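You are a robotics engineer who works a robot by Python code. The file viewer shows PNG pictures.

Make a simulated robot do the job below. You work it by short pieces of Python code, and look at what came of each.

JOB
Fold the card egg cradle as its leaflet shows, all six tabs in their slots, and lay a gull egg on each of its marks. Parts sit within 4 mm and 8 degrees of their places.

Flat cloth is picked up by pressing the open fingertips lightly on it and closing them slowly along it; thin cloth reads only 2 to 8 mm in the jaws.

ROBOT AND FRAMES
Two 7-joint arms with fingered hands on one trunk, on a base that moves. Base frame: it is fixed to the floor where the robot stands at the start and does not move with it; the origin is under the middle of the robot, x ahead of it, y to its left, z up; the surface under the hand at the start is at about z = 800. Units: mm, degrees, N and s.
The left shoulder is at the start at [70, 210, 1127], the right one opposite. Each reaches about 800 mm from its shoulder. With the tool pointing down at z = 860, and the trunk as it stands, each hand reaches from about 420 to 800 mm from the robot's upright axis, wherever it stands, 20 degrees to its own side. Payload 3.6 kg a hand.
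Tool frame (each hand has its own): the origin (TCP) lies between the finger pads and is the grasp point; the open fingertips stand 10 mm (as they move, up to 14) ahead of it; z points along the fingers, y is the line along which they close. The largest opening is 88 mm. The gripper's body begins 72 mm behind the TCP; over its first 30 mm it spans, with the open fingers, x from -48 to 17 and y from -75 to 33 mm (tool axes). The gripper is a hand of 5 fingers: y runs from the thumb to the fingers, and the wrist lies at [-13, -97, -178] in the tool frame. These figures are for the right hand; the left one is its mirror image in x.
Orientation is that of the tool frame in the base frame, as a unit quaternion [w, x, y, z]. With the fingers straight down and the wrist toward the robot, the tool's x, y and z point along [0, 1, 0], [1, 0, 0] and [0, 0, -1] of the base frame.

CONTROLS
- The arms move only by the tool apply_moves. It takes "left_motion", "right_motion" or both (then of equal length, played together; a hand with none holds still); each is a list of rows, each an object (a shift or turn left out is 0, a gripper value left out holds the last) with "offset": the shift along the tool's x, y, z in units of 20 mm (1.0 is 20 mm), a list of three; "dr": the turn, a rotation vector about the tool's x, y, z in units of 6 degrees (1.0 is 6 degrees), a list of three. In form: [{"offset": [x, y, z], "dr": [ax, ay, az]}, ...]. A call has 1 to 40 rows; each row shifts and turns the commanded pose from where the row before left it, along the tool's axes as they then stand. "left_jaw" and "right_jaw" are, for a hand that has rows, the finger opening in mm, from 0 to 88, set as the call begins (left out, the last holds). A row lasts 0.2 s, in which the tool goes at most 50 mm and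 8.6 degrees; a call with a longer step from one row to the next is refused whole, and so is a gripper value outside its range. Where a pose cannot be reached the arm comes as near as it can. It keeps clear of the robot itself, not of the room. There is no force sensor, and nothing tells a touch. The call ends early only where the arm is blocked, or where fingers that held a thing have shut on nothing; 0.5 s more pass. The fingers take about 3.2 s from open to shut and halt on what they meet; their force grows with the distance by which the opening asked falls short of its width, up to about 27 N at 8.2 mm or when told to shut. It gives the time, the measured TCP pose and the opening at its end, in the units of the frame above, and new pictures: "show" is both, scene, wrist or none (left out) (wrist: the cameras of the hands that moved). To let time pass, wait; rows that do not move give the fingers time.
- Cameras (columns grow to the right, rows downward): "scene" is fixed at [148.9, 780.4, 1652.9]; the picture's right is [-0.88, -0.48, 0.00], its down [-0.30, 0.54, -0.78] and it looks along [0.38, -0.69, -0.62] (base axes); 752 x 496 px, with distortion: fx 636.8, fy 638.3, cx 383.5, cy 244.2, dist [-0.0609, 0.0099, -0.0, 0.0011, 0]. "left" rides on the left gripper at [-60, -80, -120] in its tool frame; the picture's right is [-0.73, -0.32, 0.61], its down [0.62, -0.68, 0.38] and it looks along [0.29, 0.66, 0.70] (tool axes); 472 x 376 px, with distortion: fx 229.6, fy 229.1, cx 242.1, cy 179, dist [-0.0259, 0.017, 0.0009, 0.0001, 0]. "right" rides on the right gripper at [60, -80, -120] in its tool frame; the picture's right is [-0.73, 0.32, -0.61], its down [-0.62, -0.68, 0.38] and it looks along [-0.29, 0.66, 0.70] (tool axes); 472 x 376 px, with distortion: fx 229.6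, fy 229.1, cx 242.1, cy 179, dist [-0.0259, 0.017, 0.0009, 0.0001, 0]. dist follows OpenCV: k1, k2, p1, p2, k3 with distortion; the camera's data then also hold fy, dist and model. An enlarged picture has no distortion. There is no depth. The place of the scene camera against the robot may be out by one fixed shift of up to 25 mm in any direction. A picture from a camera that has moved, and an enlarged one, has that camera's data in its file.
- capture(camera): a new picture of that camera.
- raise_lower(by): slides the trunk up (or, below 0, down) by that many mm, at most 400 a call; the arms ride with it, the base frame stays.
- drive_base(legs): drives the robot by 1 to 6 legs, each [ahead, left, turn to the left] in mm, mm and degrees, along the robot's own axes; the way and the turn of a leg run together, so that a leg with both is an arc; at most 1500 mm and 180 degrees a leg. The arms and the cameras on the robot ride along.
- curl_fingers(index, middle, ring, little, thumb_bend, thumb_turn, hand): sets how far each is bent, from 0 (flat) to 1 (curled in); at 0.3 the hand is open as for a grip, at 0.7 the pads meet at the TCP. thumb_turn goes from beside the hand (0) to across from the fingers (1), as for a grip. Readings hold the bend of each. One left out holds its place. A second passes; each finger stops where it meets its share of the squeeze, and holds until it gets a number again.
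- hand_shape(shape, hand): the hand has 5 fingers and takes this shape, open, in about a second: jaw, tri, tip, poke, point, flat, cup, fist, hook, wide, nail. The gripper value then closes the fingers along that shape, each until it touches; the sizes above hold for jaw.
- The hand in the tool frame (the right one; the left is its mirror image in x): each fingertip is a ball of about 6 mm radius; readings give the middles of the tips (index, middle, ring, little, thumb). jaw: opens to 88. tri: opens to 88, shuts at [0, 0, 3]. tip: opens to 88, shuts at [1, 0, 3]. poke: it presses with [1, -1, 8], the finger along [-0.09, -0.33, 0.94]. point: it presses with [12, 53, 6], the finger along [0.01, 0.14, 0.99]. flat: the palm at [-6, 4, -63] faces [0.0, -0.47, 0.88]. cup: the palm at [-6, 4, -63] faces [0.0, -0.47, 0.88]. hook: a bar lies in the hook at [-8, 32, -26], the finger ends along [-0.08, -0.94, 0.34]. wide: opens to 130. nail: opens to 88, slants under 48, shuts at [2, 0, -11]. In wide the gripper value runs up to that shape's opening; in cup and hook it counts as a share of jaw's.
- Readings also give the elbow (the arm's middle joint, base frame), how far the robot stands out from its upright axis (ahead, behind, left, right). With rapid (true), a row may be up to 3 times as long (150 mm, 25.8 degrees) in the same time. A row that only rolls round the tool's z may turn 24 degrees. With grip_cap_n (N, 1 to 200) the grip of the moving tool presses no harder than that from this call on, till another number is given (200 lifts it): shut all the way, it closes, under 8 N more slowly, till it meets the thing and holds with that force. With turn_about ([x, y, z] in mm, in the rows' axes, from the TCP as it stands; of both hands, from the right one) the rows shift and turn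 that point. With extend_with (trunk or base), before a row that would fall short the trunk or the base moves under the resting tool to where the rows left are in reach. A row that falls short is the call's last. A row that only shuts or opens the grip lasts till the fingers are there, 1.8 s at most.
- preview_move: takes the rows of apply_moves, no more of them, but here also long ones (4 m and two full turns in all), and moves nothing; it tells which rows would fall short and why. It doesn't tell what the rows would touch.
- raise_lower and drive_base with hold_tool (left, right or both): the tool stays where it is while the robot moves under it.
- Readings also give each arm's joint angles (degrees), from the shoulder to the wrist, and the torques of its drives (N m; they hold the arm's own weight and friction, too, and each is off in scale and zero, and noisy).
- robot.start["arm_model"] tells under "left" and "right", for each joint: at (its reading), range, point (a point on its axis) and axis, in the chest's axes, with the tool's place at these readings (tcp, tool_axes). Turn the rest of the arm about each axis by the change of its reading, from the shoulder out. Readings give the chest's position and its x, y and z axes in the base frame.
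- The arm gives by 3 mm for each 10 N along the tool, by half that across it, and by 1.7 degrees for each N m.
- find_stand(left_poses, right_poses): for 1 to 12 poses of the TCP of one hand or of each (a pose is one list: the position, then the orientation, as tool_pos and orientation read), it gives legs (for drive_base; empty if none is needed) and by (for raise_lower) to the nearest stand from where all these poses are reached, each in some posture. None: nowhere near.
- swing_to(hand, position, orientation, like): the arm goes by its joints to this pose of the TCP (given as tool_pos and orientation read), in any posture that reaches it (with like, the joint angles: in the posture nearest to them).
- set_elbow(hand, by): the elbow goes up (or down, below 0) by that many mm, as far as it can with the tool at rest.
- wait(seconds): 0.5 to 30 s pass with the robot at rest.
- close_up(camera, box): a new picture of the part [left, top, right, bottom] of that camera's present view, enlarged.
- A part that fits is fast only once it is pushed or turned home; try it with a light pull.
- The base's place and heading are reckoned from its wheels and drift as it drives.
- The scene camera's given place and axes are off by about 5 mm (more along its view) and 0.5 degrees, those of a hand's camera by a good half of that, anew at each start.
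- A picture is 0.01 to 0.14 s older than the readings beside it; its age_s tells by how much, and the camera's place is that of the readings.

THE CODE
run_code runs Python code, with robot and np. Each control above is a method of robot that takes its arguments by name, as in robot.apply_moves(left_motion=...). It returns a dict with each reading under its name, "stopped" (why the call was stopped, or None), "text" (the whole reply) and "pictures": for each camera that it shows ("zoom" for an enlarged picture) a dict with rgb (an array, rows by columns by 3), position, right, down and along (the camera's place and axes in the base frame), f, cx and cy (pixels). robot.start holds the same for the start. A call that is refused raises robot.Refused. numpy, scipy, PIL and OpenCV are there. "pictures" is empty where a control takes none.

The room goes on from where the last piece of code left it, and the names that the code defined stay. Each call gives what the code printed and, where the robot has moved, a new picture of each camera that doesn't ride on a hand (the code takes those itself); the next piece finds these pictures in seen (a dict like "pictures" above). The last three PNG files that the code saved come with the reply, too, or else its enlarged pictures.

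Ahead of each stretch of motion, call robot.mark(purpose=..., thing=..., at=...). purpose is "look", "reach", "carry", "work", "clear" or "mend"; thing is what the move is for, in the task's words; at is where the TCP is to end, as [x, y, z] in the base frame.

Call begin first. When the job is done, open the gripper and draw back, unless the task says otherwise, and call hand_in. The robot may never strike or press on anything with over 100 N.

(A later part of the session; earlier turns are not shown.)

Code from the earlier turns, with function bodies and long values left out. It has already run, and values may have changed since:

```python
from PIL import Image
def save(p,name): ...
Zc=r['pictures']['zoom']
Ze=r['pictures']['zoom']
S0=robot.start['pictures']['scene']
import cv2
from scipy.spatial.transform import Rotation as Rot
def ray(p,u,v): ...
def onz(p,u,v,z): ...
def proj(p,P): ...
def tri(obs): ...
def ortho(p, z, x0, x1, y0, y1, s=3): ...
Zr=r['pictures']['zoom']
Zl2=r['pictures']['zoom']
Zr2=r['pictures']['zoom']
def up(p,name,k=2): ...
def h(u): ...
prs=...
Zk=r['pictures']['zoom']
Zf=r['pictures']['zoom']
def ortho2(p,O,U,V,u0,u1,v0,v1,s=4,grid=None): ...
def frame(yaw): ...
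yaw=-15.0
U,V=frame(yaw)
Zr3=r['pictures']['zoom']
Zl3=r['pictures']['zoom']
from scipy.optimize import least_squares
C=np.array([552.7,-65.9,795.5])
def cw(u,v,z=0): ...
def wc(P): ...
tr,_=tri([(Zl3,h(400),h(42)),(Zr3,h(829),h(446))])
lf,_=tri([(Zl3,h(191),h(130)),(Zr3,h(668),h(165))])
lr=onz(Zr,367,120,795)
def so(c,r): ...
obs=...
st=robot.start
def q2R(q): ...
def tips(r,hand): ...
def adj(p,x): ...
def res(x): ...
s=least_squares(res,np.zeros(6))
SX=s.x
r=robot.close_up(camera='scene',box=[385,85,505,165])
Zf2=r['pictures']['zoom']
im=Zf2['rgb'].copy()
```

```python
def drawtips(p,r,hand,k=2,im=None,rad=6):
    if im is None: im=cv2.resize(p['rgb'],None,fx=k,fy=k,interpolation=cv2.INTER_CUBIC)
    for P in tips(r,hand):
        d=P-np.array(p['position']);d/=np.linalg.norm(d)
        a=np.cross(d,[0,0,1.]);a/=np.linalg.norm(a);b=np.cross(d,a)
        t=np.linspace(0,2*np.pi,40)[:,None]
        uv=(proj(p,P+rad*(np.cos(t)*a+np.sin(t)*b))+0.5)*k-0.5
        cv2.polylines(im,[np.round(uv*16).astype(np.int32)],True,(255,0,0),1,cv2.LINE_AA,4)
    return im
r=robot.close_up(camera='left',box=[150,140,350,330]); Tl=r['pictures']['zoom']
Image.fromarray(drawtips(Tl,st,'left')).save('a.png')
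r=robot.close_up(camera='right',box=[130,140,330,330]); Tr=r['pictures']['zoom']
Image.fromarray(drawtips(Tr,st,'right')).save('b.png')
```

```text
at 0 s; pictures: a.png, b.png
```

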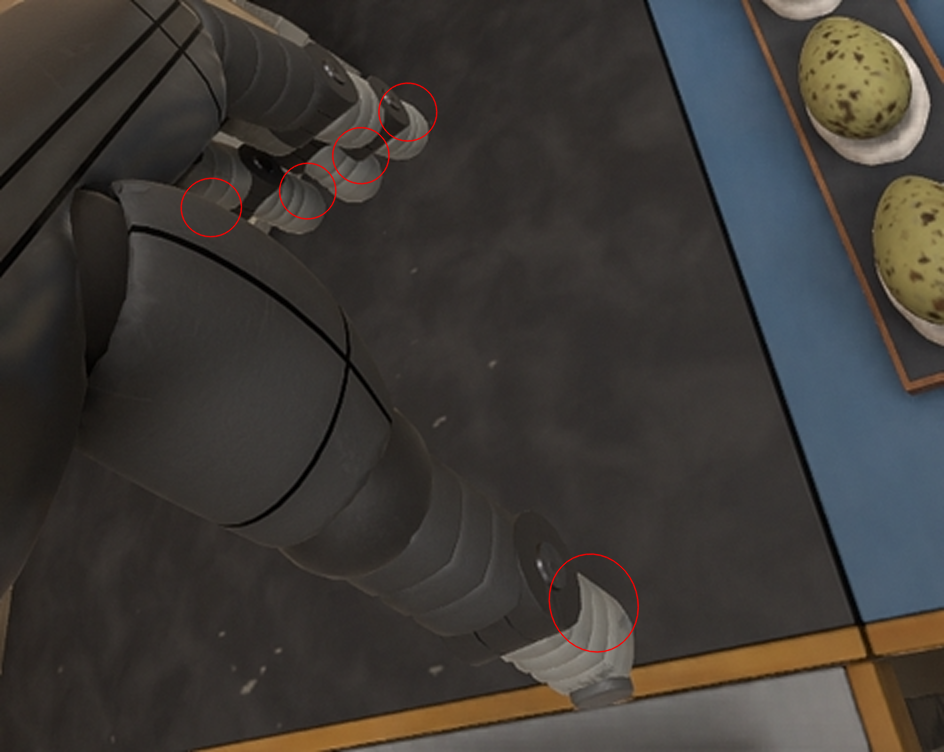

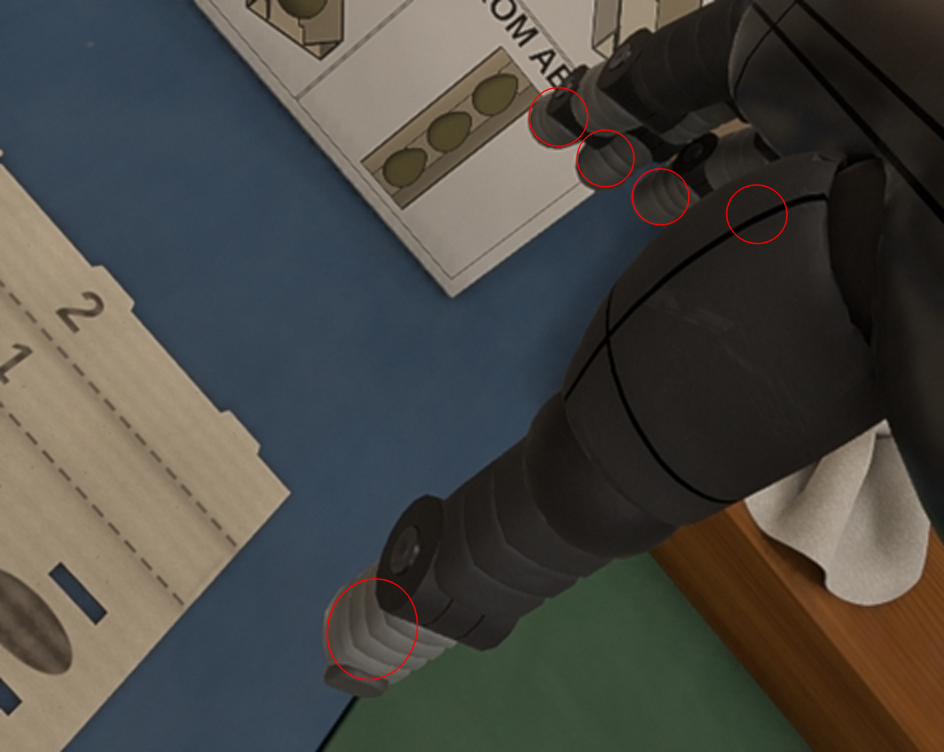

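```python
def adjh(p,x):
    # correction in the camera's own axes
    q=dict(p);A=np.stack([p['right'],p['down'],p['along']],1)
    R=Rot.from_rotvec(A@np.radians(x[3:6]))
    q['position']=np.array(p['position'])+A@x[:3]
    for k in('right','down','along'): q[k]=R.apply(p[k])
    return q
def H(a): return np.array([h(a[0]),h(a[1])])
def ro(c,r): return proj(Zr,np.array([552.8,-65.8,795.5])+(140-c/4)*U+(125-r/4)*V)[0]
tl=tips(st,'left');trr=tips(st,'right')
fixed=[('l',Tl,H((400,131)),tl[0]),('l',Tl,H((353,174)),tl[1]),('l',Tl,H((298,207)),tl[2]),('l',Tl,H((588,645)),tl[4]),
('r',Tr,H((556,120)),trr[0]),('r',Tr,H((604,161)),trr[1]),('r',Tr,H((660,197)),trr[2]),('r',Tr,H((368,632)),trr[4]),
('s',Zf,(208,225),tl[0]),('s',Zf,(168,263),tl[1]),('s',Zf,(129,286),tl[2]),('s',Zf,(97,264),tl[3]),('s',Zf,(584,378),tl[4]),('s',Zf2,(450,381),trr[4]),('s',Zf2,(178,263),trr[2])]
cardpts=[]
sc=[so(269,118),so(269,379),so(265,396),so(350,401),so(346,417),so(240,489),so(236,505),so(320,510)]
for (a,b),s_ in zip(prs,sc): cardpts.append([('l',Zl2,H(a)),('r',Zr2,H(b)),('s',Zc,s_)])
cardpts.append([('r',Zr,ro(1069,66)),('s',Zc,so(991,318))])
cardpts.append([('r',Zr,ro(560,500)),('s',Zc,so(547,524))])
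cardpts.append([('r',Zr,ro(861,410)),('s',Zc,so(777,520))])
free=[[('l',Zl3,H((400,42))),('r',Zr3,H((829,446)))],
[('l',Zl3,H((191,130))),('r',Zr3,H((668,165))),('s',Ze,(23,136))],
[('l',Zl3,H((247,130))),('s',Ze,(94,125))],[('l',Zl3,H((497,721))),('s',Ze,(497,456))],[('l',Zl3,H((738,648))),('s',Ze,(620,361))]]
def cam(c,p,x):
    return adjh(p,x[0:6]) if c=='l' else adjh(p,x[6:12]) if c=='r' else adj(p,x[12:18])
x0=np.r_[np.zeros(18),797]
for o in cardpts: x0=np.r_[x0,onz(o[0][1],*o[0][2],796)[:2]]
for o in free: x0=np.r_[x0,onz(o[0][1],*o[0][2],800)]
def res(x):
    o=[]
    def e(c,p,uv,P,sig):
        q=cam(c,p,x); d=np.linalg.norm(P-q['position'])
        o.extend((proj(q,P)[0]-np.array(uv))/p['f']*d/sig)
    for c,p,uv,P in fixed: e(c,p,uv,P,0.7)
    i=19
    for ob in cardpts:
        P=np.r_[x[i:i+2],x[18]];i+=2
        for c,p,uv in ob: e(c,p,uv,P,0.4)
    for ob in free:
        P=x[i:i+3];i+=3
        for c,p,uv in ob: e(c,p,uv,P,0.5)
    return np.r_[o,x[:3]/3,x[3:6]/0.3,x[6:9]/3,x[9:12]/0.3,x[12:15]/15,x[15:18]/0.5]
s=least_squares(res,x0); X=s.x
print(np.round(X[:19],2).tolist(), np.abs(s.fun).max())
cov=np.linalg.inv(s.jac.T@s.jac);print(np.sqrt(np.diag(cov))[:21])
print(X[19:19+22].reshape(-1,2));print(X[41:].reshape(-1,3))
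```

```text
[0.78, -3.5, 1.72, 0.17, 0.23, 0.1, 0.07, -0.55, -0.34, 0.01, 0.18, 0.3, 0.51, 19.25, 8.29, -0.09, -0.19, 0.23, 803.11] 1.8505306031763482
[0.6 0.7 0.8 0.1 0.2 0.1 0.7 0.6 0.8 0.1 0.2 0.1 2.6 1.2 2.8 0.1 0.1 0.1
 1.6 1.3 0.8]
[[ 689.1   26.9]
 [ 601.6   27.1]
 [ 596.1   28.6]
 [ 594.1    0.3]
 [ 588.9    1.8]
 [ 564.9   37. ]
 [ 559.4   38.6]
 [ 557.5   10.2]
 [ 623.4 -214.3]
 [ 553.4  -65.4]
 [ 555.3 -142.6]]
[[814.1  75.8 809.9]
 [861.5 162.5 804.7]
 [831.9 145.2 811.2]
 [561.3 219.6 809.1]
 [542.6 150.7 809.7]]
at 0 s; pictures: none, as the robot has not moved
```

```python
CAL=X[:18].copy()
def cal(c,p): return cam(c[0],p,CAL)
def snap(c,box=None):
    if box is None: return cal(c,robot.capture(camera=c)['pictures'][c])
    return cal(c,robot.close_up(camera=c,box=[int(b) for b in box])['pictures']['zoom'])
C=np.array([553.4,-65.4,802.8]); yaw=-15.2; U,V=frame(yaw)
Image.fromarray(ortho2(cal('r',Zr),C,U,V,-140,140,-125,125,4)).save('a.png')
Image.fromarray(ortho2(cal('s',Zc),C,U,V,-140,140,-175,125,4)).save('b.png')
Image.fromarray(ortho2(cal('s',S0),C-[0,0,2.8],U,V,-400,500,-300,400,1)).save('c.png')
```

```text
at 0 s; pictures: a.png, b.png, c.png
```

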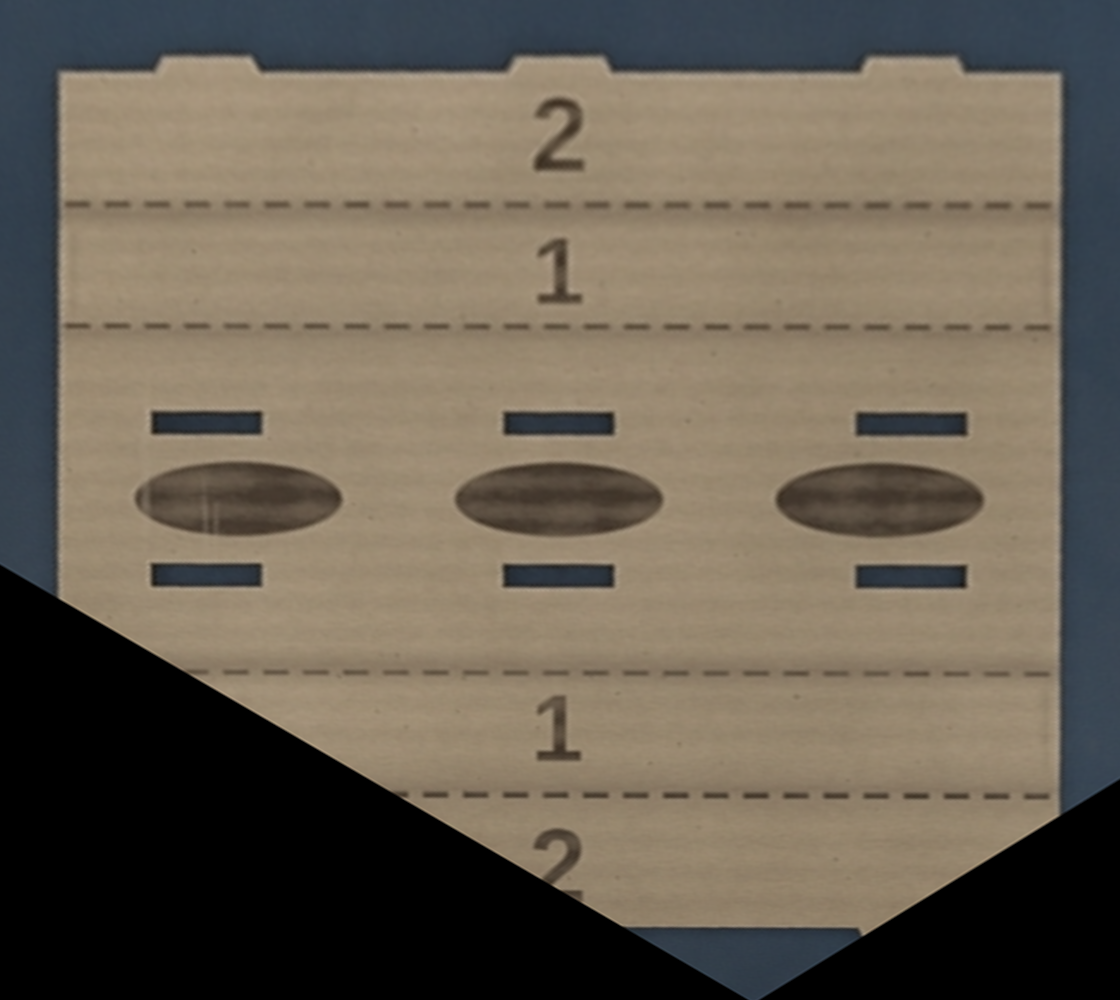

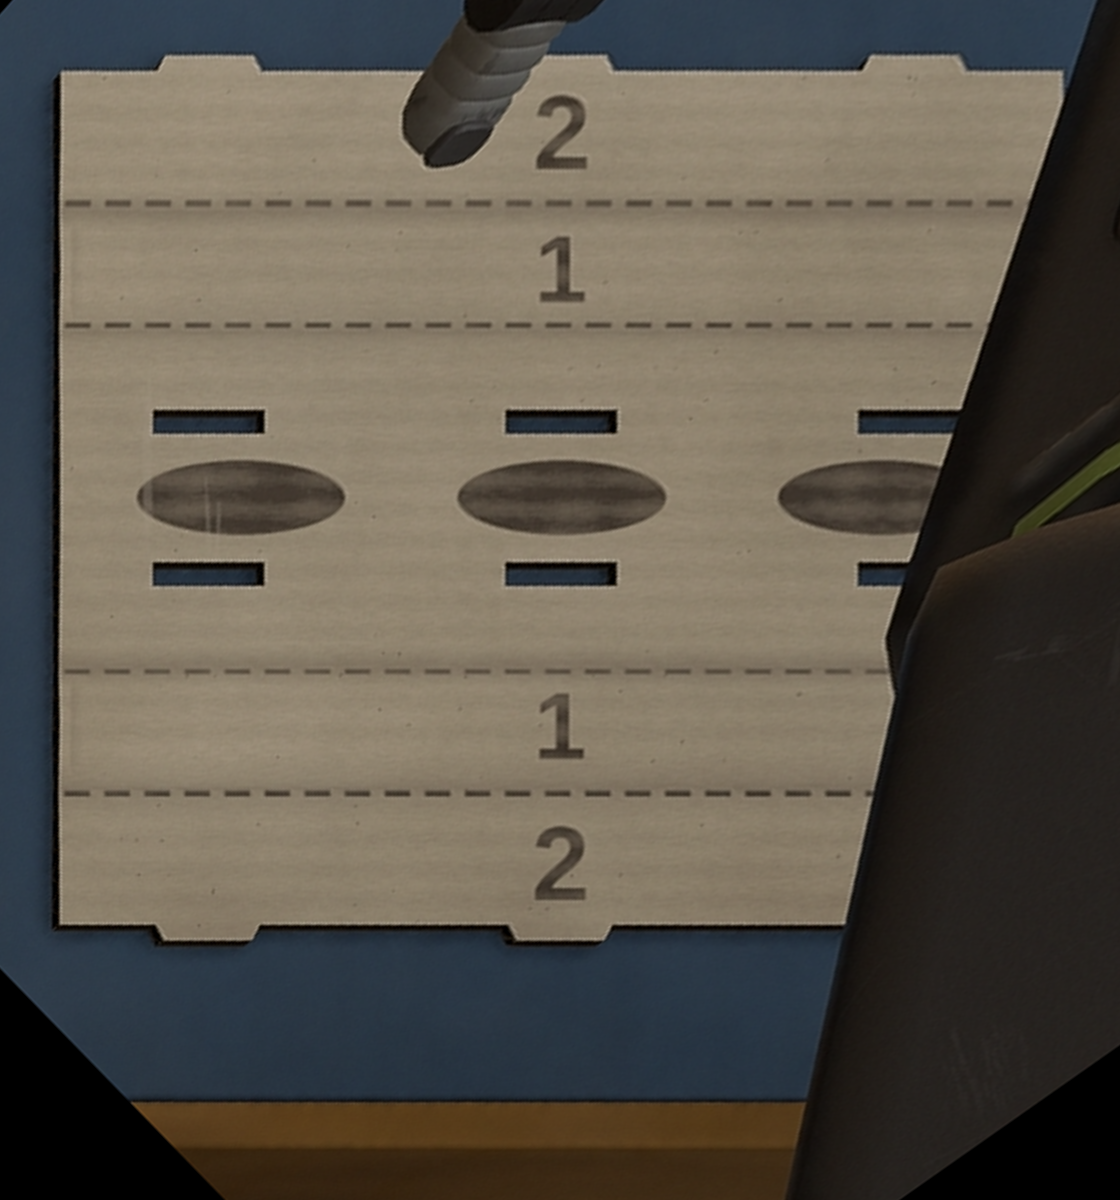

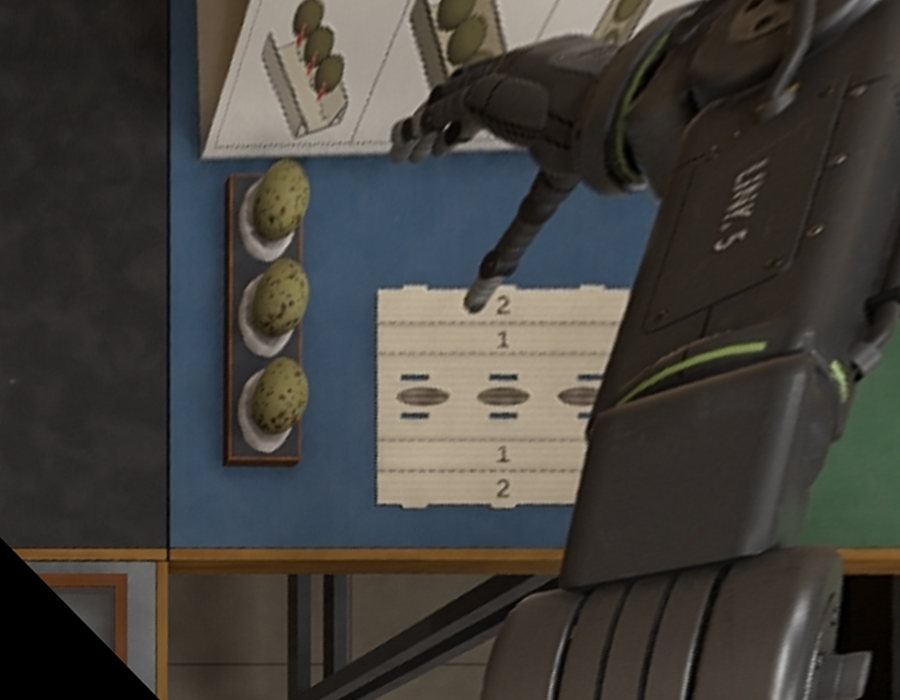

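```python
Za=snap('right',[190,135,265,200])
src=np.float32([[293,96],[354,166],[147,335],[86,264]])
up(Za,'b.png')
dst=np.float32([[60,60],[60+360,60],[60+360,60+1000],[60,60+1000]])
M=cv2.getPerspectiveTransform(src,dst)
Image.fromarray(cv2.warpPerspective(Za['rgb'],M,(480,1120),flags=cv2.INTER_CUBIC)).save('a.png')
# whole leaflet from scene
Zs=snap('scene',[150,85,380,305])
Zp3=snap('scene',[275,110,355,170]); Zp2=snap('scene',[220,115,345,197]); Zp5=snap('left',[330,0,425,75]); Zp5r=snap('right',[150,85,225,165])
up(Zp5r,'c.png')
```

```text
at 0 s; pictures: b.png, a.png, c.png
```

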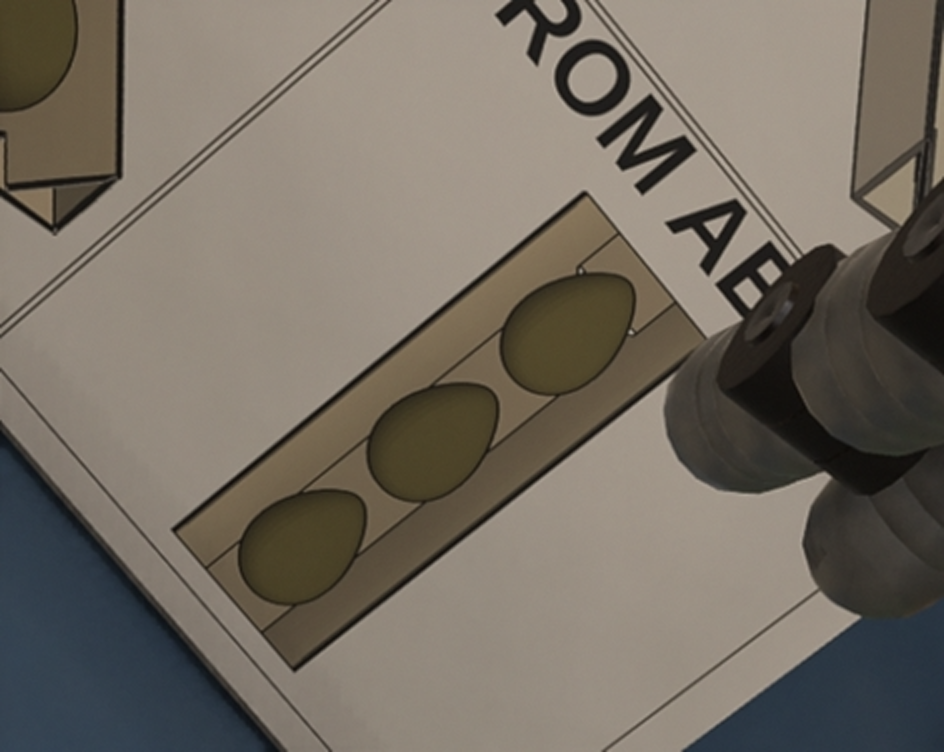

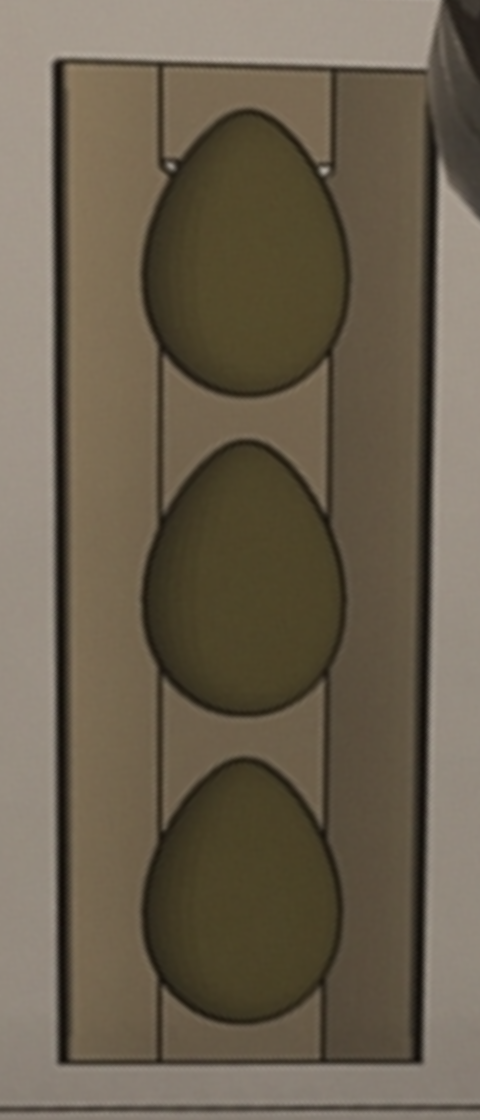

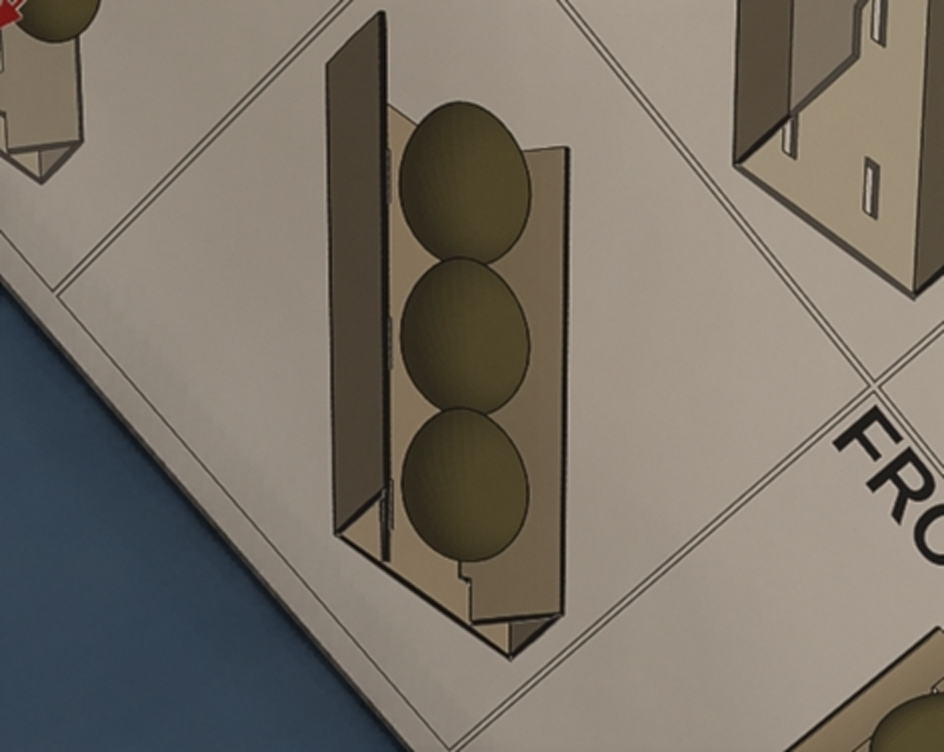

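```python
from scipy.spatial.transform import Slerp
Z=np.array([0,0,1.])
def ori(psi=0,pitch=0,roll=0):
    """tool down; psi: yaw of tool y from the card's V; pitch>0 lowers the finger side"""
    R=Rot.from_matrix(np.stack([U,V,-Z],1))
    return Rot.from_rotvec(Z*np.radians(psi))*R*Rot.from_rotvec([np.radians(pitch),0,0])*Rot.from_rotvec([0,np.radians(roll),0])
def R2q(R):
    q=R.as_quat(); return [q[3],q[0],q[1],q[2]]
cmd={hd:(np.array(st[hd+'_tool_pos']),q2R(st[hd+'_orientation'])) for hd in('left','right')}
last=st
def torows(p0,R0,poses):
    rows=[]
    for p,R in poses:
        rows.append({'offset':(R0.inv().apply(p-p0)/20).tolist(),'dr':(np.degrees((R0.inv()*R).as_rotvec())/6).tolist()}); p0,R0=p,R
    return rows
def seg(a,b,n,ease=True):
    t=np.arange(1,n+1)/n
    if ease: t=0.5*t+0.5*(t*t*(3-2*t))
    s=Slerp([0,1],Rot.concatenate([a[1],b[1]]))
    return [(a[0]+(b[0]-a[0])*x,s(min(x,1))) for x in t]
def nrows(a,b,step=35,ang=6.5):
    return max(1,int(np.ceil(np.linalg.norm(b[0]-a[0])/step)),int(np.ceil(np.degrees((a[1].inv()*b[1]).magnitude())/ang)))
def report(r):
    print('t',r['time'],'stopped',r['stopped'])
    for hd in('left','right'):
        p=np.array(r[hd+'_tool_pos']);R=q2R(r[hd+'_orientation'])
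        e=p-cmd[hd][0]
        print(hd,'tcp(card)',wc(p),'err',np.array([e@U,e@V,e[2]]),'rot err',np.round(np.degrees((cmd[hd][1].inv()*R).as_rotvec()),2).tolist(),'w',r[hd+'_gripper_width'])
        print('   q',r[hd+'_joint angles'],'tau',r[hd+'_joint torques'])
def go(left=None,right=None,preview=False,quiet=False,**kw):
    global last
    a={}
    if left: a['left_motion']=torows(*cmd['left'],left)
    if right: a['right_motion']=torows(*cmd['right'],right)
    if preview:
        r=robot.preview_move(**a); print(r['text']); return r
    r=robot.apply_moves(**a,**kw)
    if left: cmd['left']=left[-1]
    if right: cmd['right']=right[-1]
    last=r
    if not quiet or r['stopped']: report(r)
    if r['stopped']: print(r['text'])
    return r
def at(P,R,pt): return (np.array(P,float)-R.apply(pt),R)
print(ori(0,20).as_matrix())
Lh=at(cw(110,12,0),ori(-70),[-12,53,12]); Rh=at(cw(55,-115,-2.6),ori(10),[0,-28,0])
print(Lh[0],Rh[0])
n=max(nrows(cmd['left'],Lh),nrows(cmd['right'],Rh));print(n)
r=go(seg(cmd['left'],Lh,n),seg(cmd['right'],Rh,n),preview=True); print(r)
```

```text
[[ 0.3  0.9 -0.3]
 [ 1.  -0.2  0.1]
 [ 0.  -0.3 -0.9]]
[601.3  91.4 814.8] [484.7  15.3 800.2]
14
left hand would fall short: row 10, 11, 12, 13, 14 (row 10: joint 1, 2 at its end (1 is at the shoulder); short by 10.0 mm and 2.0 degrees; another posture of the arm reaches the last pose; with extend_with the robot looks for a place from which the rows are in reach)
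left fingertips at the last pose, as now bent (base frame): [[599.0, 43.0, 814.0], [613.0, 43.0, 813.0], [627.0, 44.0, 816.0], [640.0, 47.0, 832.0], [596.0, 142.0, 815.0]]
right fingertips at the last pose, as now bent (base frame): [[533.0, 16.0, 799.0], [533.0, 2.0, 798.0], [532.0, -12.0, 801.0], [528.0, -25.0, 817.0], [434.0, 20.0, 800.0]]
{'stopped': None, 'text': 'left hand would fall short: row 10, 11, 12, 13, 14 (row 10: joint 1, 2 at its end (1 is at the shoulder); short by 10.0 mm and 2.0 degrees; another posture of the arm reaches the last pose; with extend_with the robot looks for a place from which the rows are in reach)\nleft fingertips at the last pose, as now bent (base frame): [[599.0, 43.0, 814.0], [613.0, 43.0, 813.0], [627.0, 44.0, 816.0], [640.0, 47.0, 832.0], [596.0, 142.0, 815.0]]\nright fingertips at the last pose, as now bent (base frame): [[533.0, 16.0, 799.0], [533.0, 2.0, 798.0], [532.0, -12.0, 801.0], [528.0, -25.0, 817.0], [434.0, 20.0, 800.0]]', 'left hand would fall short': 'row 10, 11, 12, 13, 14 (row 10: joint 1, 2 at its end (1 is at the shoulder); short by 10.0 mm and 2.0 degrees; another posture of the arm reaches the last pose; with extend_with the robot looks for a place from which the rows are in reach)', 'left fingertips at the last pose, as now bent (base frame)': [[599.0, 43.0, 814.0], [613.0, 43.0, 813.0], [627.0, 44.0, 816.0], [640.0, 47.0, 832.0], [596.0, 142.0, 815.0]], 'right fingertips at the last pose, as now bent (base frame)': [[533.0, 16.0, 799.0], [533.0, 2.0, 798.0], [532.0, -12.0, 801.0], [528.0, -25.0, 817.0], [434.0, 20.0, 800.0]], 'pictures': {}}
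at 0 s; pictures: scene
```

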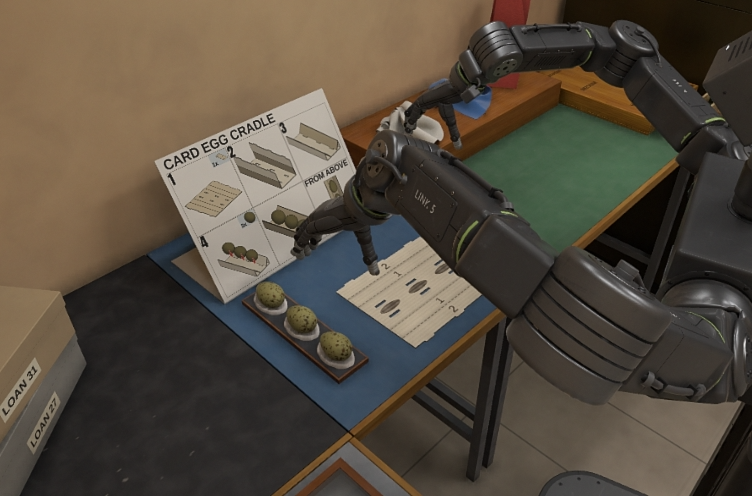

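```python
AM=robot.start['arm_model']
def fk(hd,q,chest=None,full=False):
    m=AM[hd]; R=np.eye(3); t=np.zeros(3); pts=[];axs=[]
    for i in range(7):
        a=np.array(m['axis'][i]);p=np.array(m['point'][i])
        pts.append(R@p+t);axs.append(R@a)
        Ri=Rot.from_rotvec(a*np.radians(q[i]-m['at'][i])).as_matrix()
        t=R@(p-Ri@p)+t; R=R@Ri
    P=R@np.array(m['tcp'])+t; T=R@np.array(m['tool_axes']).T
    if chest is None: chest=(np.array(last['chest position']),np.array(last['chest axes']).T)
    cp,cR=chest
    if full: return cp+cR@P,cR@T,cp+np.array(pts)@cR.T,np.array(axs)@cR.T
    return cp+cR@P,cR@T
def ik(hd,pose,q0,chest=None,w=0.02):
    lo,hi=np.array(AM[hd]['range']).T; mid=(lo+hi)/2; half=(hi-lo)/2
    def f(q):
        P,T=fk(hd,q,chest)
        return np.r_[P-pose[0],np.degrees((Rot.from_matrix(T).inv()*pose[1]).as_rotvec())*3,w*50*((q-mid)/half)**3]
    s=least_squares(f,np.clip(q0,lo+.1,hi-.1),bounds=(lo,hi))
    return s.x,np.linalg.norm(s.fun[:6]),fk(hd,s.x,chest,True)[2][3]
print(fk('left',st['left_joint angles']))
cR=np.array(st['chest axes']).T
for dz in (0,-80,-160,-240):
    ch=(np.array(st['chest position'])+[0,0,dz],cR)
    print('dz',dz)
    print(' L same',ik('left',Lh,st['left_joint angles'],ch))
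    print(' L norm',ik('left',Lh,[70,30,-60,70,60,-20,40],ch))
    for nm,P in (('near',Rh),('far',at(cw(55,115,-2.6),ori(10),[0,28,0])),('top',(cw(55,0,80),ori(0)))):
        print(' R',nm,ik('right',P,st['right_joint angles'],ch))
```

```text
(array([ 518.3,  251.7, 1121.4]), array([[-0.,  1.,  0.],
       [ 1.,  0.,  0.],
       [ 0.,  0., -1.]]))
dz 0
 L same (array([-66. , 147. ,  35.3,  94.8, 164. , -17.2, -84.5]), np.float64(86.66924443043038), array([ 324.6,  362.9, 1214.3]))
 L norm (array([ 73.2,  25.9, -84.5,  57.9, 111.6, -60.6, -64.5]), np.float64(0.005044025204491066), array([ 348.6,  317.9, 1046.9]))
 R near (array([  95.9,    8.1, -124.6,  104.1,   48.1,  -68.8,  119.1]), np.float64(0.008253709735213206), array([ 378.6, -230.4, 1142.7]))
 R far (array([  78.4,   13.7, -100. ,   66.8,   47.1,  -59.4,   75.4]), np.float64(0.003415077961590719), array([ 369.1, -255.4, 1061.3]))
 R top (array([ 106. ,    9.6, -122.9,   92.1,   65.7,  -66. ,  107.8]), np.float64(0.0057038218082758356), array([ 370.5, -237.9, 1196.9]))
dz -80
 L same (array([-66. , 147. ,  43.4,  87.5, 157.7, -30.3, -75.7]), np.float64(49.98062314377213), array([ 325.1,  360.2, 1137.4]))
 L norm (array([ 83.8,  29. , -89.3,  64.3, 117.1, -63.3, -58.5]), np.float64(0.005979210137775986), array([ 352.2,  333.3, 1017.3]))
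 R near (array([ 111. ,    8. , -124.7,  109.7,   61.1,  -65.8,  117.6]), np.float64(0.006493102007367479), array([ 364.1, -229.6, 1142.5]))
 R far (array([  92.6,   15.1, -107.7,   73.3,   60.1,  -60.9,   76.8]), np.float64(0.003680631104360581), array([ 375. , -263.6, 1052.4]))
 R top (array([ 118. ,    9.7, -123.2,   93.5,   78.1,  -65.5,  102. ]), np.float64(0.0050944833915495666), array([ 349.5, -238.4, 1177.6]))
dz -160
 L same (array([-66. , 147. ,  54.9,  80. , 148.8, -45.7, -65. ]), np.float64(28.895604645381027), array([ 325.2,  357. , 1062.3]))
 L norm (array([ 94.4,  29.4, -93.4,  65.2, 123.7, -67.5, -55.4]), np.float64(0.008109450988131477), array([352.3, 335.3, 987.7]))
 R near (array([ 123.7,    9.4, -122.4,  111.2,   74.6,  -63.9,  110.7]), np.float64(0.004906862102513498), array([ 335.2, -236.3, 1125. ]))
 R far (array([ 104.7,   14.8, -111.7,   75. ,   72.4,  -62.1,   73.6]), np.float64(0.0038907831772368425), array([ 367.8, -263.1, 1034.1]))
 R top (array([ 128. ,    9.5, -122.6,   90.8,   90.1,  -66.7,   93.2]), np.float64(0.005392362673794642), array([ 322.7, -237.3, 1144.1]))
dz -240
 L same (array([-66. , 147. ,  67.7,  73.5, 141.5, -59.4, -56.9]), np.float64(22.221397873430387), array([324.4, 354.3, 988.2]))
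 L norm (array([104.6,  27.3, -97. ,  61. , 131. , -73.3, -54.5]), np.float64(0.012484943554428972), array([349.1, 324.9, 956.1]))
 R near (array([ 134. ,   11.2, -119.3,  108.6,   88.2,  -64.4,  100.2]), np.float64(0.004365406484052615), array([ 301.5, -245.2, 1089.7]))
 R far (array([ 114.7,   13.3, -113.7,   72.1,   84.4,  -64.2,   67.1]), np.float64(0.004599317947106742), array([ 353.1, -255.6, 1004.4]))
 R top (array([ 136. ,    8.3, -122.1,   83.8,  101.4,  -69.8,   82.5]), np.float64(0.007051661269354691), array([ 295.8, -230.6, 1098. ]))
at 0 s; pictures: none, as the robot has not moved
```

```python
RL=ori(-80)
Lh=at(cw(112,12,0),RL,[-12,53,12])
Lup=(Lh[0]+np.array([-10,25,135]),RL)
robot.mark(purpose='reach',thing='card egg cradle (hold its base down)',at=Lh[0].tolist())
r=robot.hand_shape(shape='point',hand='left'); print(r['left_fingertips'],r['left_bend'])
q,_,_=ik('left',Lup,[75,30,-85,60,110,-60,-60]);print(q)
r=robot.swing_to(hand='left',position=Lup[0].tolist(),orientation=R2q(RL),like=q.tolist())
cmd['left']=Lup; last=r; report(r)
robot.mark(purpose='reach',thing='near edge of the card',at=Rh[0].tolist())
r=robot.hand_shape(shape='nail',hand='right'); last=r; print(r['text'])
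pl=snap('left');pr=snap('right')
Image.fromarray(drawtips(pl,r,'left')).save('a.png');Image.fromarray(drawtips(pr,r,'right')).save('b.png')
ps=snap('scene',[385,75,505,165]); Image.fromarray(drawtips(ps,r,'right',1)).save('c.png')
```

```text
[[-12.1, 54.6, -1.1], [8.5, -7.0, -43.4], [21.3, -7.5, -50.3], [32.5, -8.9, -51.7], [-15.0, 29.0, -24.3]] [0.27, 0.96, 0.98, 0.96, 1.0, 0.6]
[ 93.1  28.3 -96.7  58.2 130.  -73.2 -71.8]
t 6.0 stopped None
left tcp(card) [187.5  -1.6 146. ] err [-0.2 -0.  -1. ] rot err [0.0, 0.0, -0.27] w 80.8
   q [96.2, 28.7, -102.3, 59.7, 134.6, -70.8, -72.8] tau [16.22, -1.34, 5.39, -1.21, 0.47, 0.06, -0.06]
right tcp(card) [-59.8  32.1 299.3] err [-0.4  0.5  0.3] rot err [0.08, 0.08, 0.0] w 87.7
   q [112.6, 39.2, -91.7, 99.3, 77.0, -81.2, 61.3] tau [13.81, -1.62, 6.07, -0.68, -0.4, 0.26, 0.06]
time: 6.9
left_tool_pos: [601.4, 115.9, 949.8]
left_orientation: [0.0, 0.999, -0.043, 0.0]
left_gripper_width: 80.8
left_shape: point
left_bend: [0.29, 1.0, 1.0, 1.0, 0.98, 0.87]
left_fingertips: [[-10.7, 53.2, 0.2], [8.1, -6.0, -47.9], [21.5, -7.8, -53.3], [31.7, -8.4, -56.4], [-14.8, 26.3, -21.8]]
left_joint angles: [96.2, 28.5, -102.2, 59.4, 134.6, -71.0, -72.8]
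left_joint torques: [16.66, -0.61, 5.26, -0.91, 0.44, 0.15, -0.06]
left_elbow: [353.5, 331.8, 1152.1]
right_tool_pos: [569.0, -131.6, 1102.6]
right_orientation: [-0.001, 0.707, 0.707, 0.0]
right_gripper_width: 83.4
right_shape: nail
right_bend: [0.31, 0.9, 0.92, 0.93, 0.33, 0.97]
right_fingertips: [[0.5, 48.8, 1.7], [-8.0, -3.0, -36.4], [-21.0, -6.3, -41.5], [-30.0, -7.0, -47.1], [-0.8, -50.3, 1.5]]
right_joint angles: [112.6, 39.2, -91.7, 99.3, 77.0, -81.2, 61.3]
right_joint torques: [13.78, -1.37, 6.24, -0.33, -0.4, 0.28, 0.12]
right_elbow: [306.6, -381.1, 1223.2]
trunk travel left (down, up): [-662.0, 278.0]
robot x, y, heading: [-3.5, 0.1, 0.1]
stands out: [671.0, 267.0, 402.0, 446.0]
chest position: [3.4, -0.2, 1125.9]
chest axes: [[1.0, 0.0, -0.0035], [0.0, 1.0, 0.0001], [0.0035, -0.0001, 1.0]]
at 7 s; pictures: scene, a.png, b.png, c.png
```

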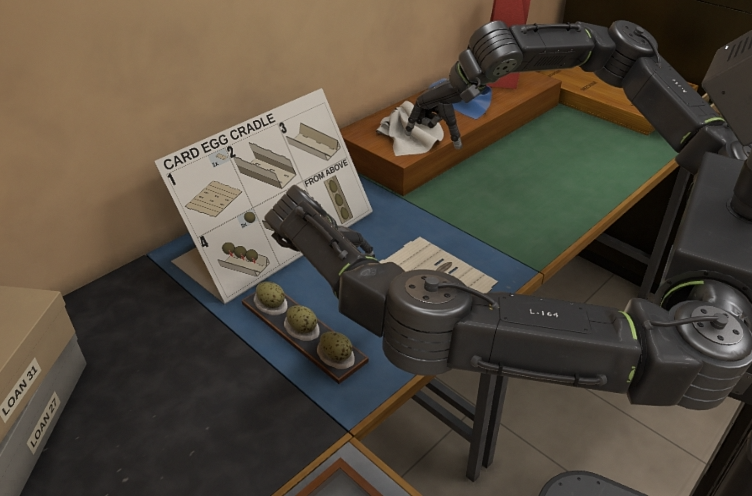

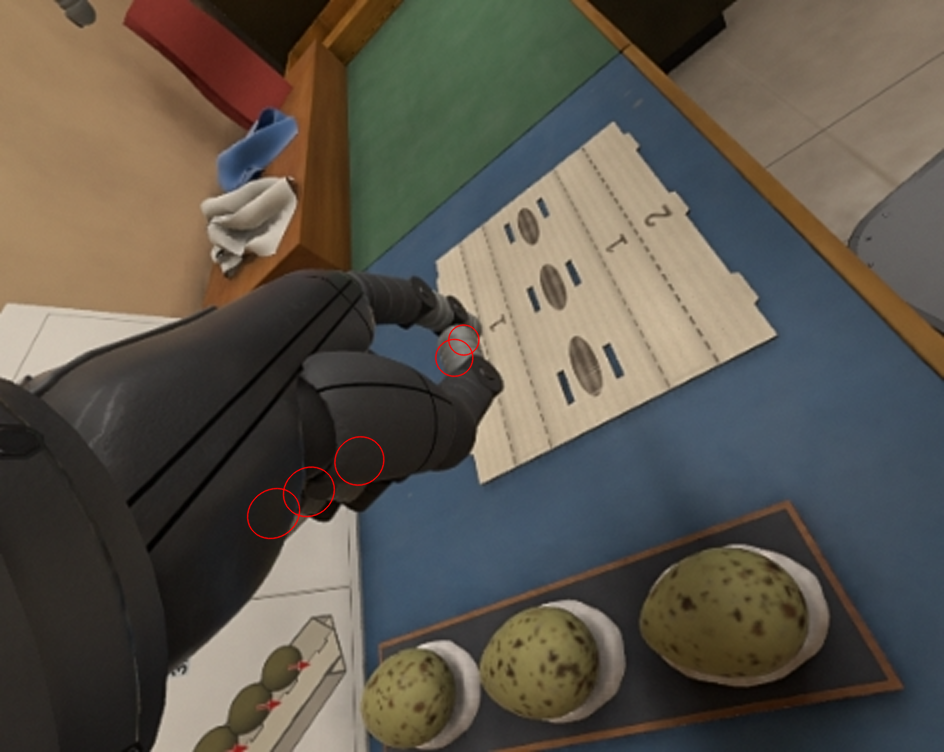

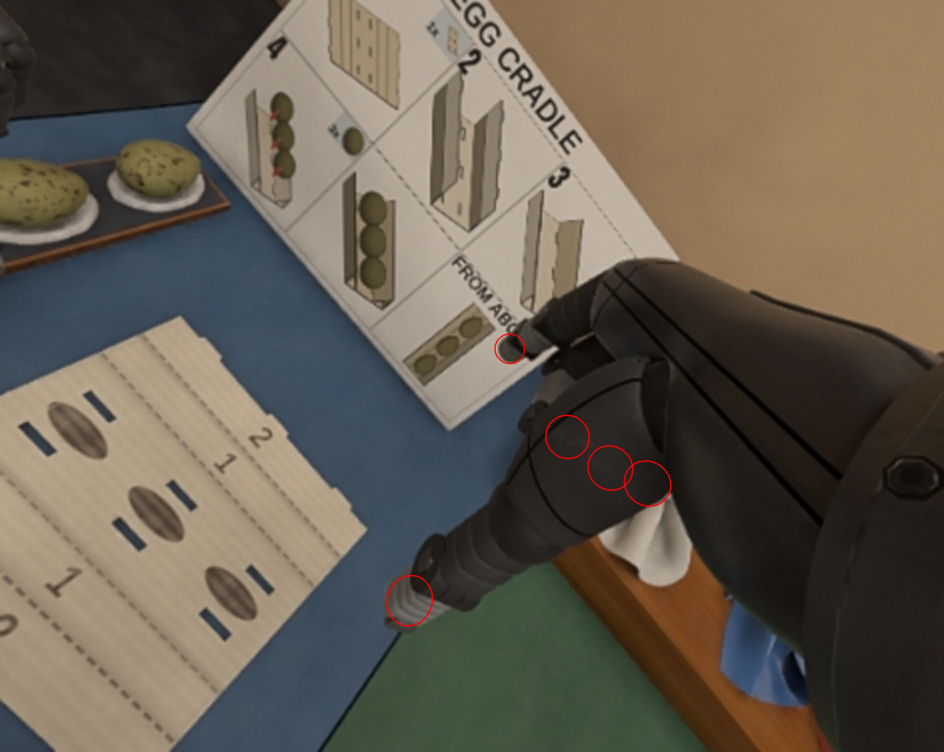

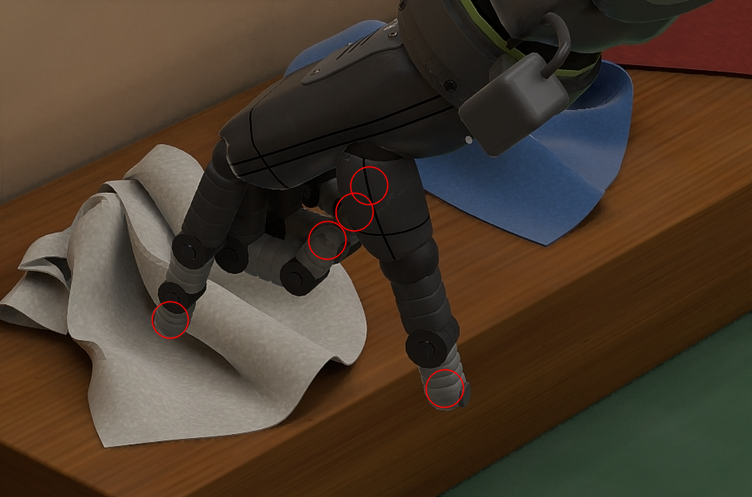

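```python
Lc1=snap('left',[225,50,400,250]); Le1=snap('left',[290,235,460,360]); Le2=snap('left',[170,290,320,376]); Se1=snap('scene',[235,270,385,390]); Sc1=snap('scene',[375,225,505,310])
Image.fromarray(ortho2(Lc1,C,U,V,-140,140,-125,125,4)).save('a.png')
Image.fromarray(ortho2(Sc1,C,U,V,-140,140,-125,125,4)).save('b.png')
Sab=snap('scene',[300,150,390,235]); save(Sab,'c.png')
```

```text
at 7 s; pictures: a.png, b.png, c.png
```

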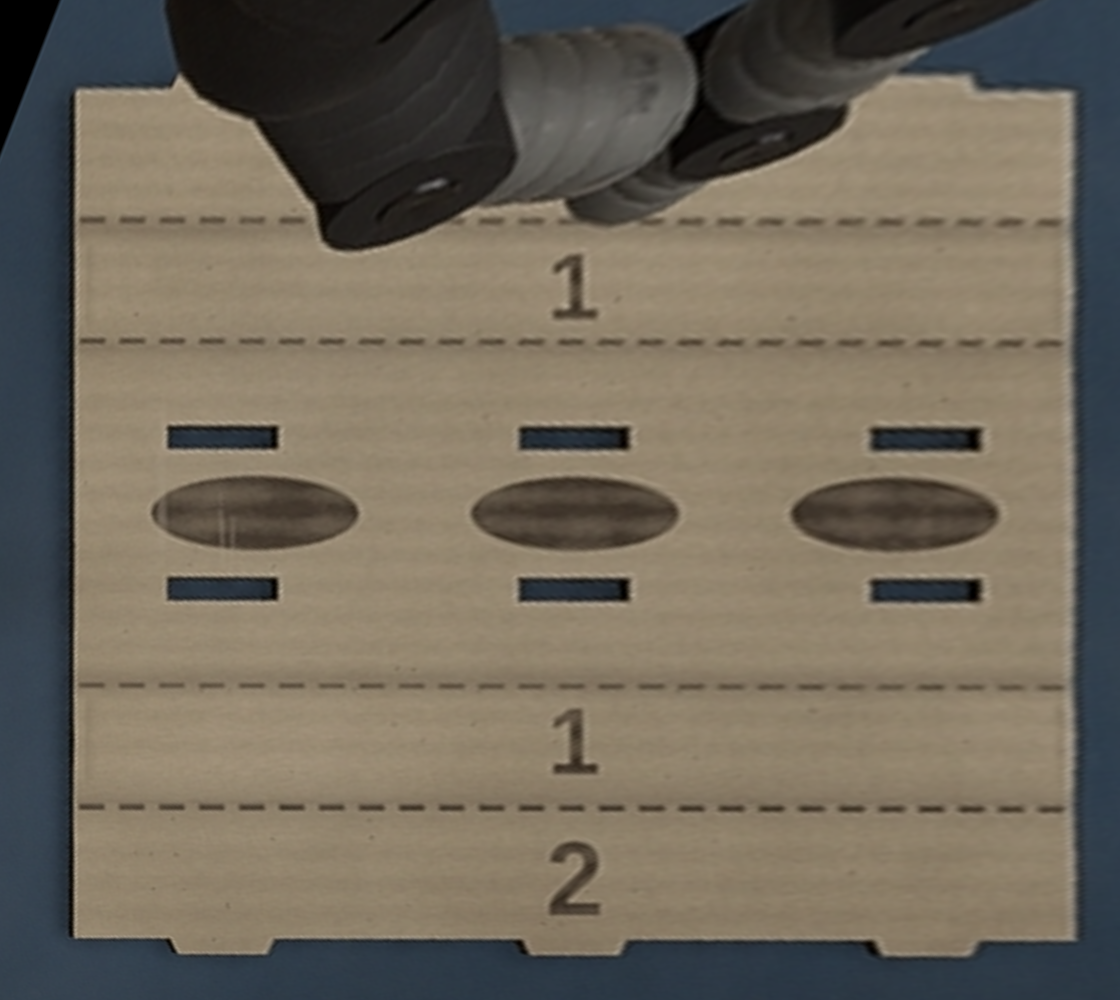

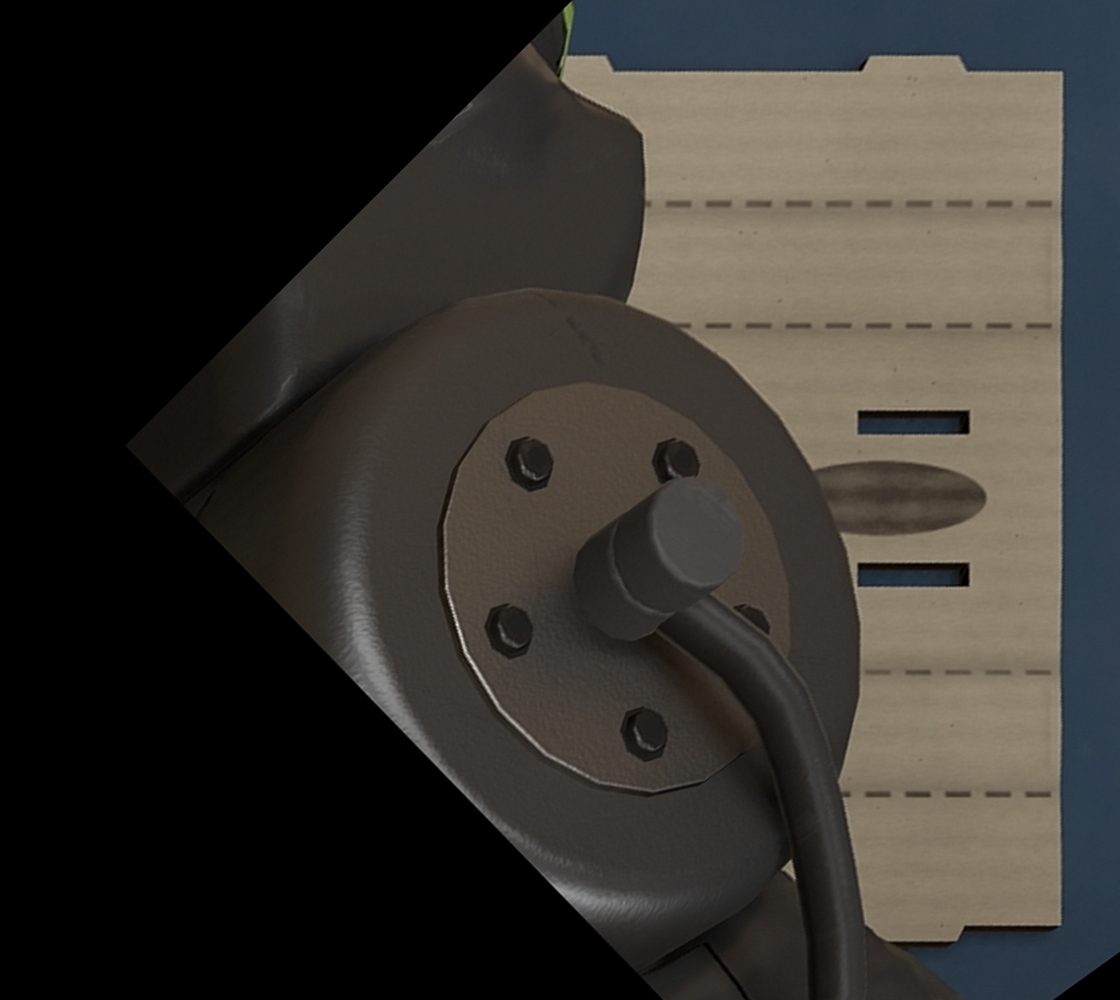

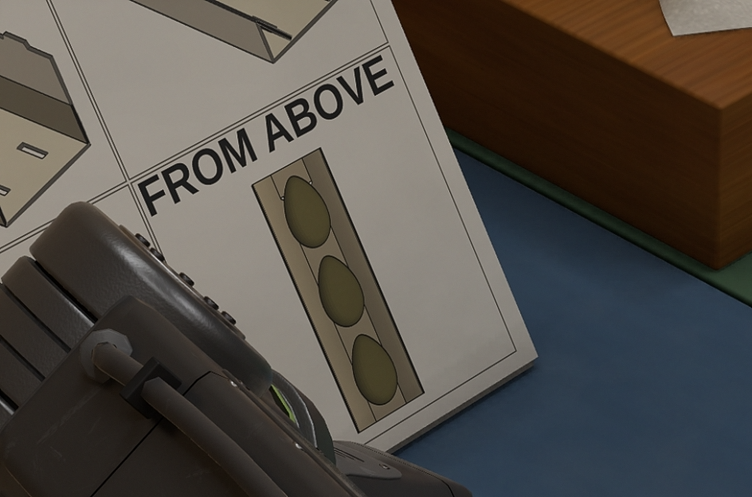

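```python
LT=np.array([-10.7,53.2,6.2])   # bottom of left index tip
offL=-3.7*U-3.5*V
Lhov=at(cw(112,-10,14)+offL,RL,LT)
RR1=ori(5,-9)
Rhov=at(cw(52,-118,22),RR1,[1,-13,-3])
n=max(nrows(cmd['right'],Rhov,32),8)
go(seg(cmd['left'],Lhov,n),seg(cmd['right'],Rhov,n),preview=True)
```

```text
every row is in reach
left fingertips at the last pose, as now bent (base frame): [[569.0, 43.0, 823.0], [593.0, 100.0, 871.0], [606.0, 101.0, 876.0], [616.0, 100.0, 879.0], [567.0, 70.0, 845.0]]
right fingertips at the last pose, as now bent (base frame): [[513.0, 3.0, 830.0], [455.0, 6.0, 859.0], [448.0, -6.0, 865.0], [446.0, -15.0, 871.0], [417.0, 21.0, 815.0]]
at 7 s; pictures: scene
```

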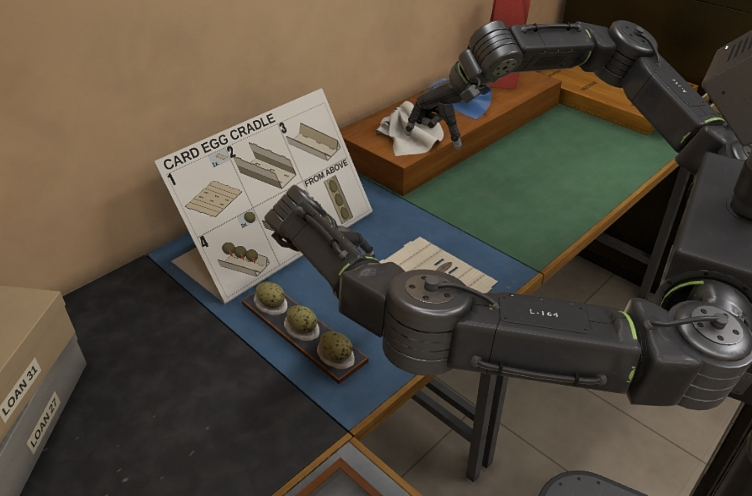

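```python
robot.mark(purpose='reach',thing='card egg cradle (base and near edge)',at=Rhov[0].tolist())
n=13
r=go(seg(cmd['left'],Lhov,n),seg(cmd['right'],Rhov,n),right_jaw=18)
print(r['right_fingertips'],r['right_bend'],r['left_fingertips'],r['left_shape'])
pl=snap('left');pr=snap('right')
Image.fromarray(drawtips(pl,r,'right',2,drawtips(pl,r,'left'))).save('a.png');Image.fromarray(drawtips(pr,r,'left',2,drawtips(pr,r,'right'))).save('b.png')
def zoomat(c,P,half=40,base=None):
    p=base if base is not None else snap(c)
    u,v=proj(p,P)[0]; Hh,W=p['rgb'].shape[:2]; hv=half*Hh/W
    u=np.clip(u,half,W-half);v=np.clip(v,hv,Hh-hv)
    return snap(c,[u-half,v-hv,u+half,v+hv])
z1=zoomat('left',np.array(r['right_tool_pos'])+[0,0,20],50,pl); up(z1,'c.png')
```

```text
t 11.0 stopped None
left tcp(card) [162.8 -11.6  21.4] err [0.2 0.6 1.2] rot err [0.0, 0.0, -0.27] w 80.8
   q [83.9, 26.3, -104.3, 60.2, 131.7, -58.7, -77.4] tau [16.87, 0.2, 4.91, -0.36, 0.34, 0.19, -0.01]
right tcp(card) [  51.  -104.6   22.2] err [-1.2  0.   1.1] rot err [0.14, 0.23, -0.09] w 18.3
   q [102.5, 2.5, -129.0, 112.6, 46.4, -78.4, 135.9] tau [13.2, 1.08, 4.49, 0.29, -0.34, -0.35, 0.07]
[[2.0, 15.4, -10.2], [-8.1, -2.2, -39.8], [-20.7, -6.0, -46.4], [-30.7, -7.3, -52.0], [1.7, -16.3, -11.4]] [0.71, 0.93, 0.95, 0.96, 0.5, 1.0] [[-10.7, 53.2, 0.2], [8.1, -6.0, -47.9], [21.5, -7.8, -53.3], [31.7, -8.4, -56.4], [-14.8, 26.3, -21.8]] point
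at 11 s; pictures: scene, a.png, b.png, c.png
```

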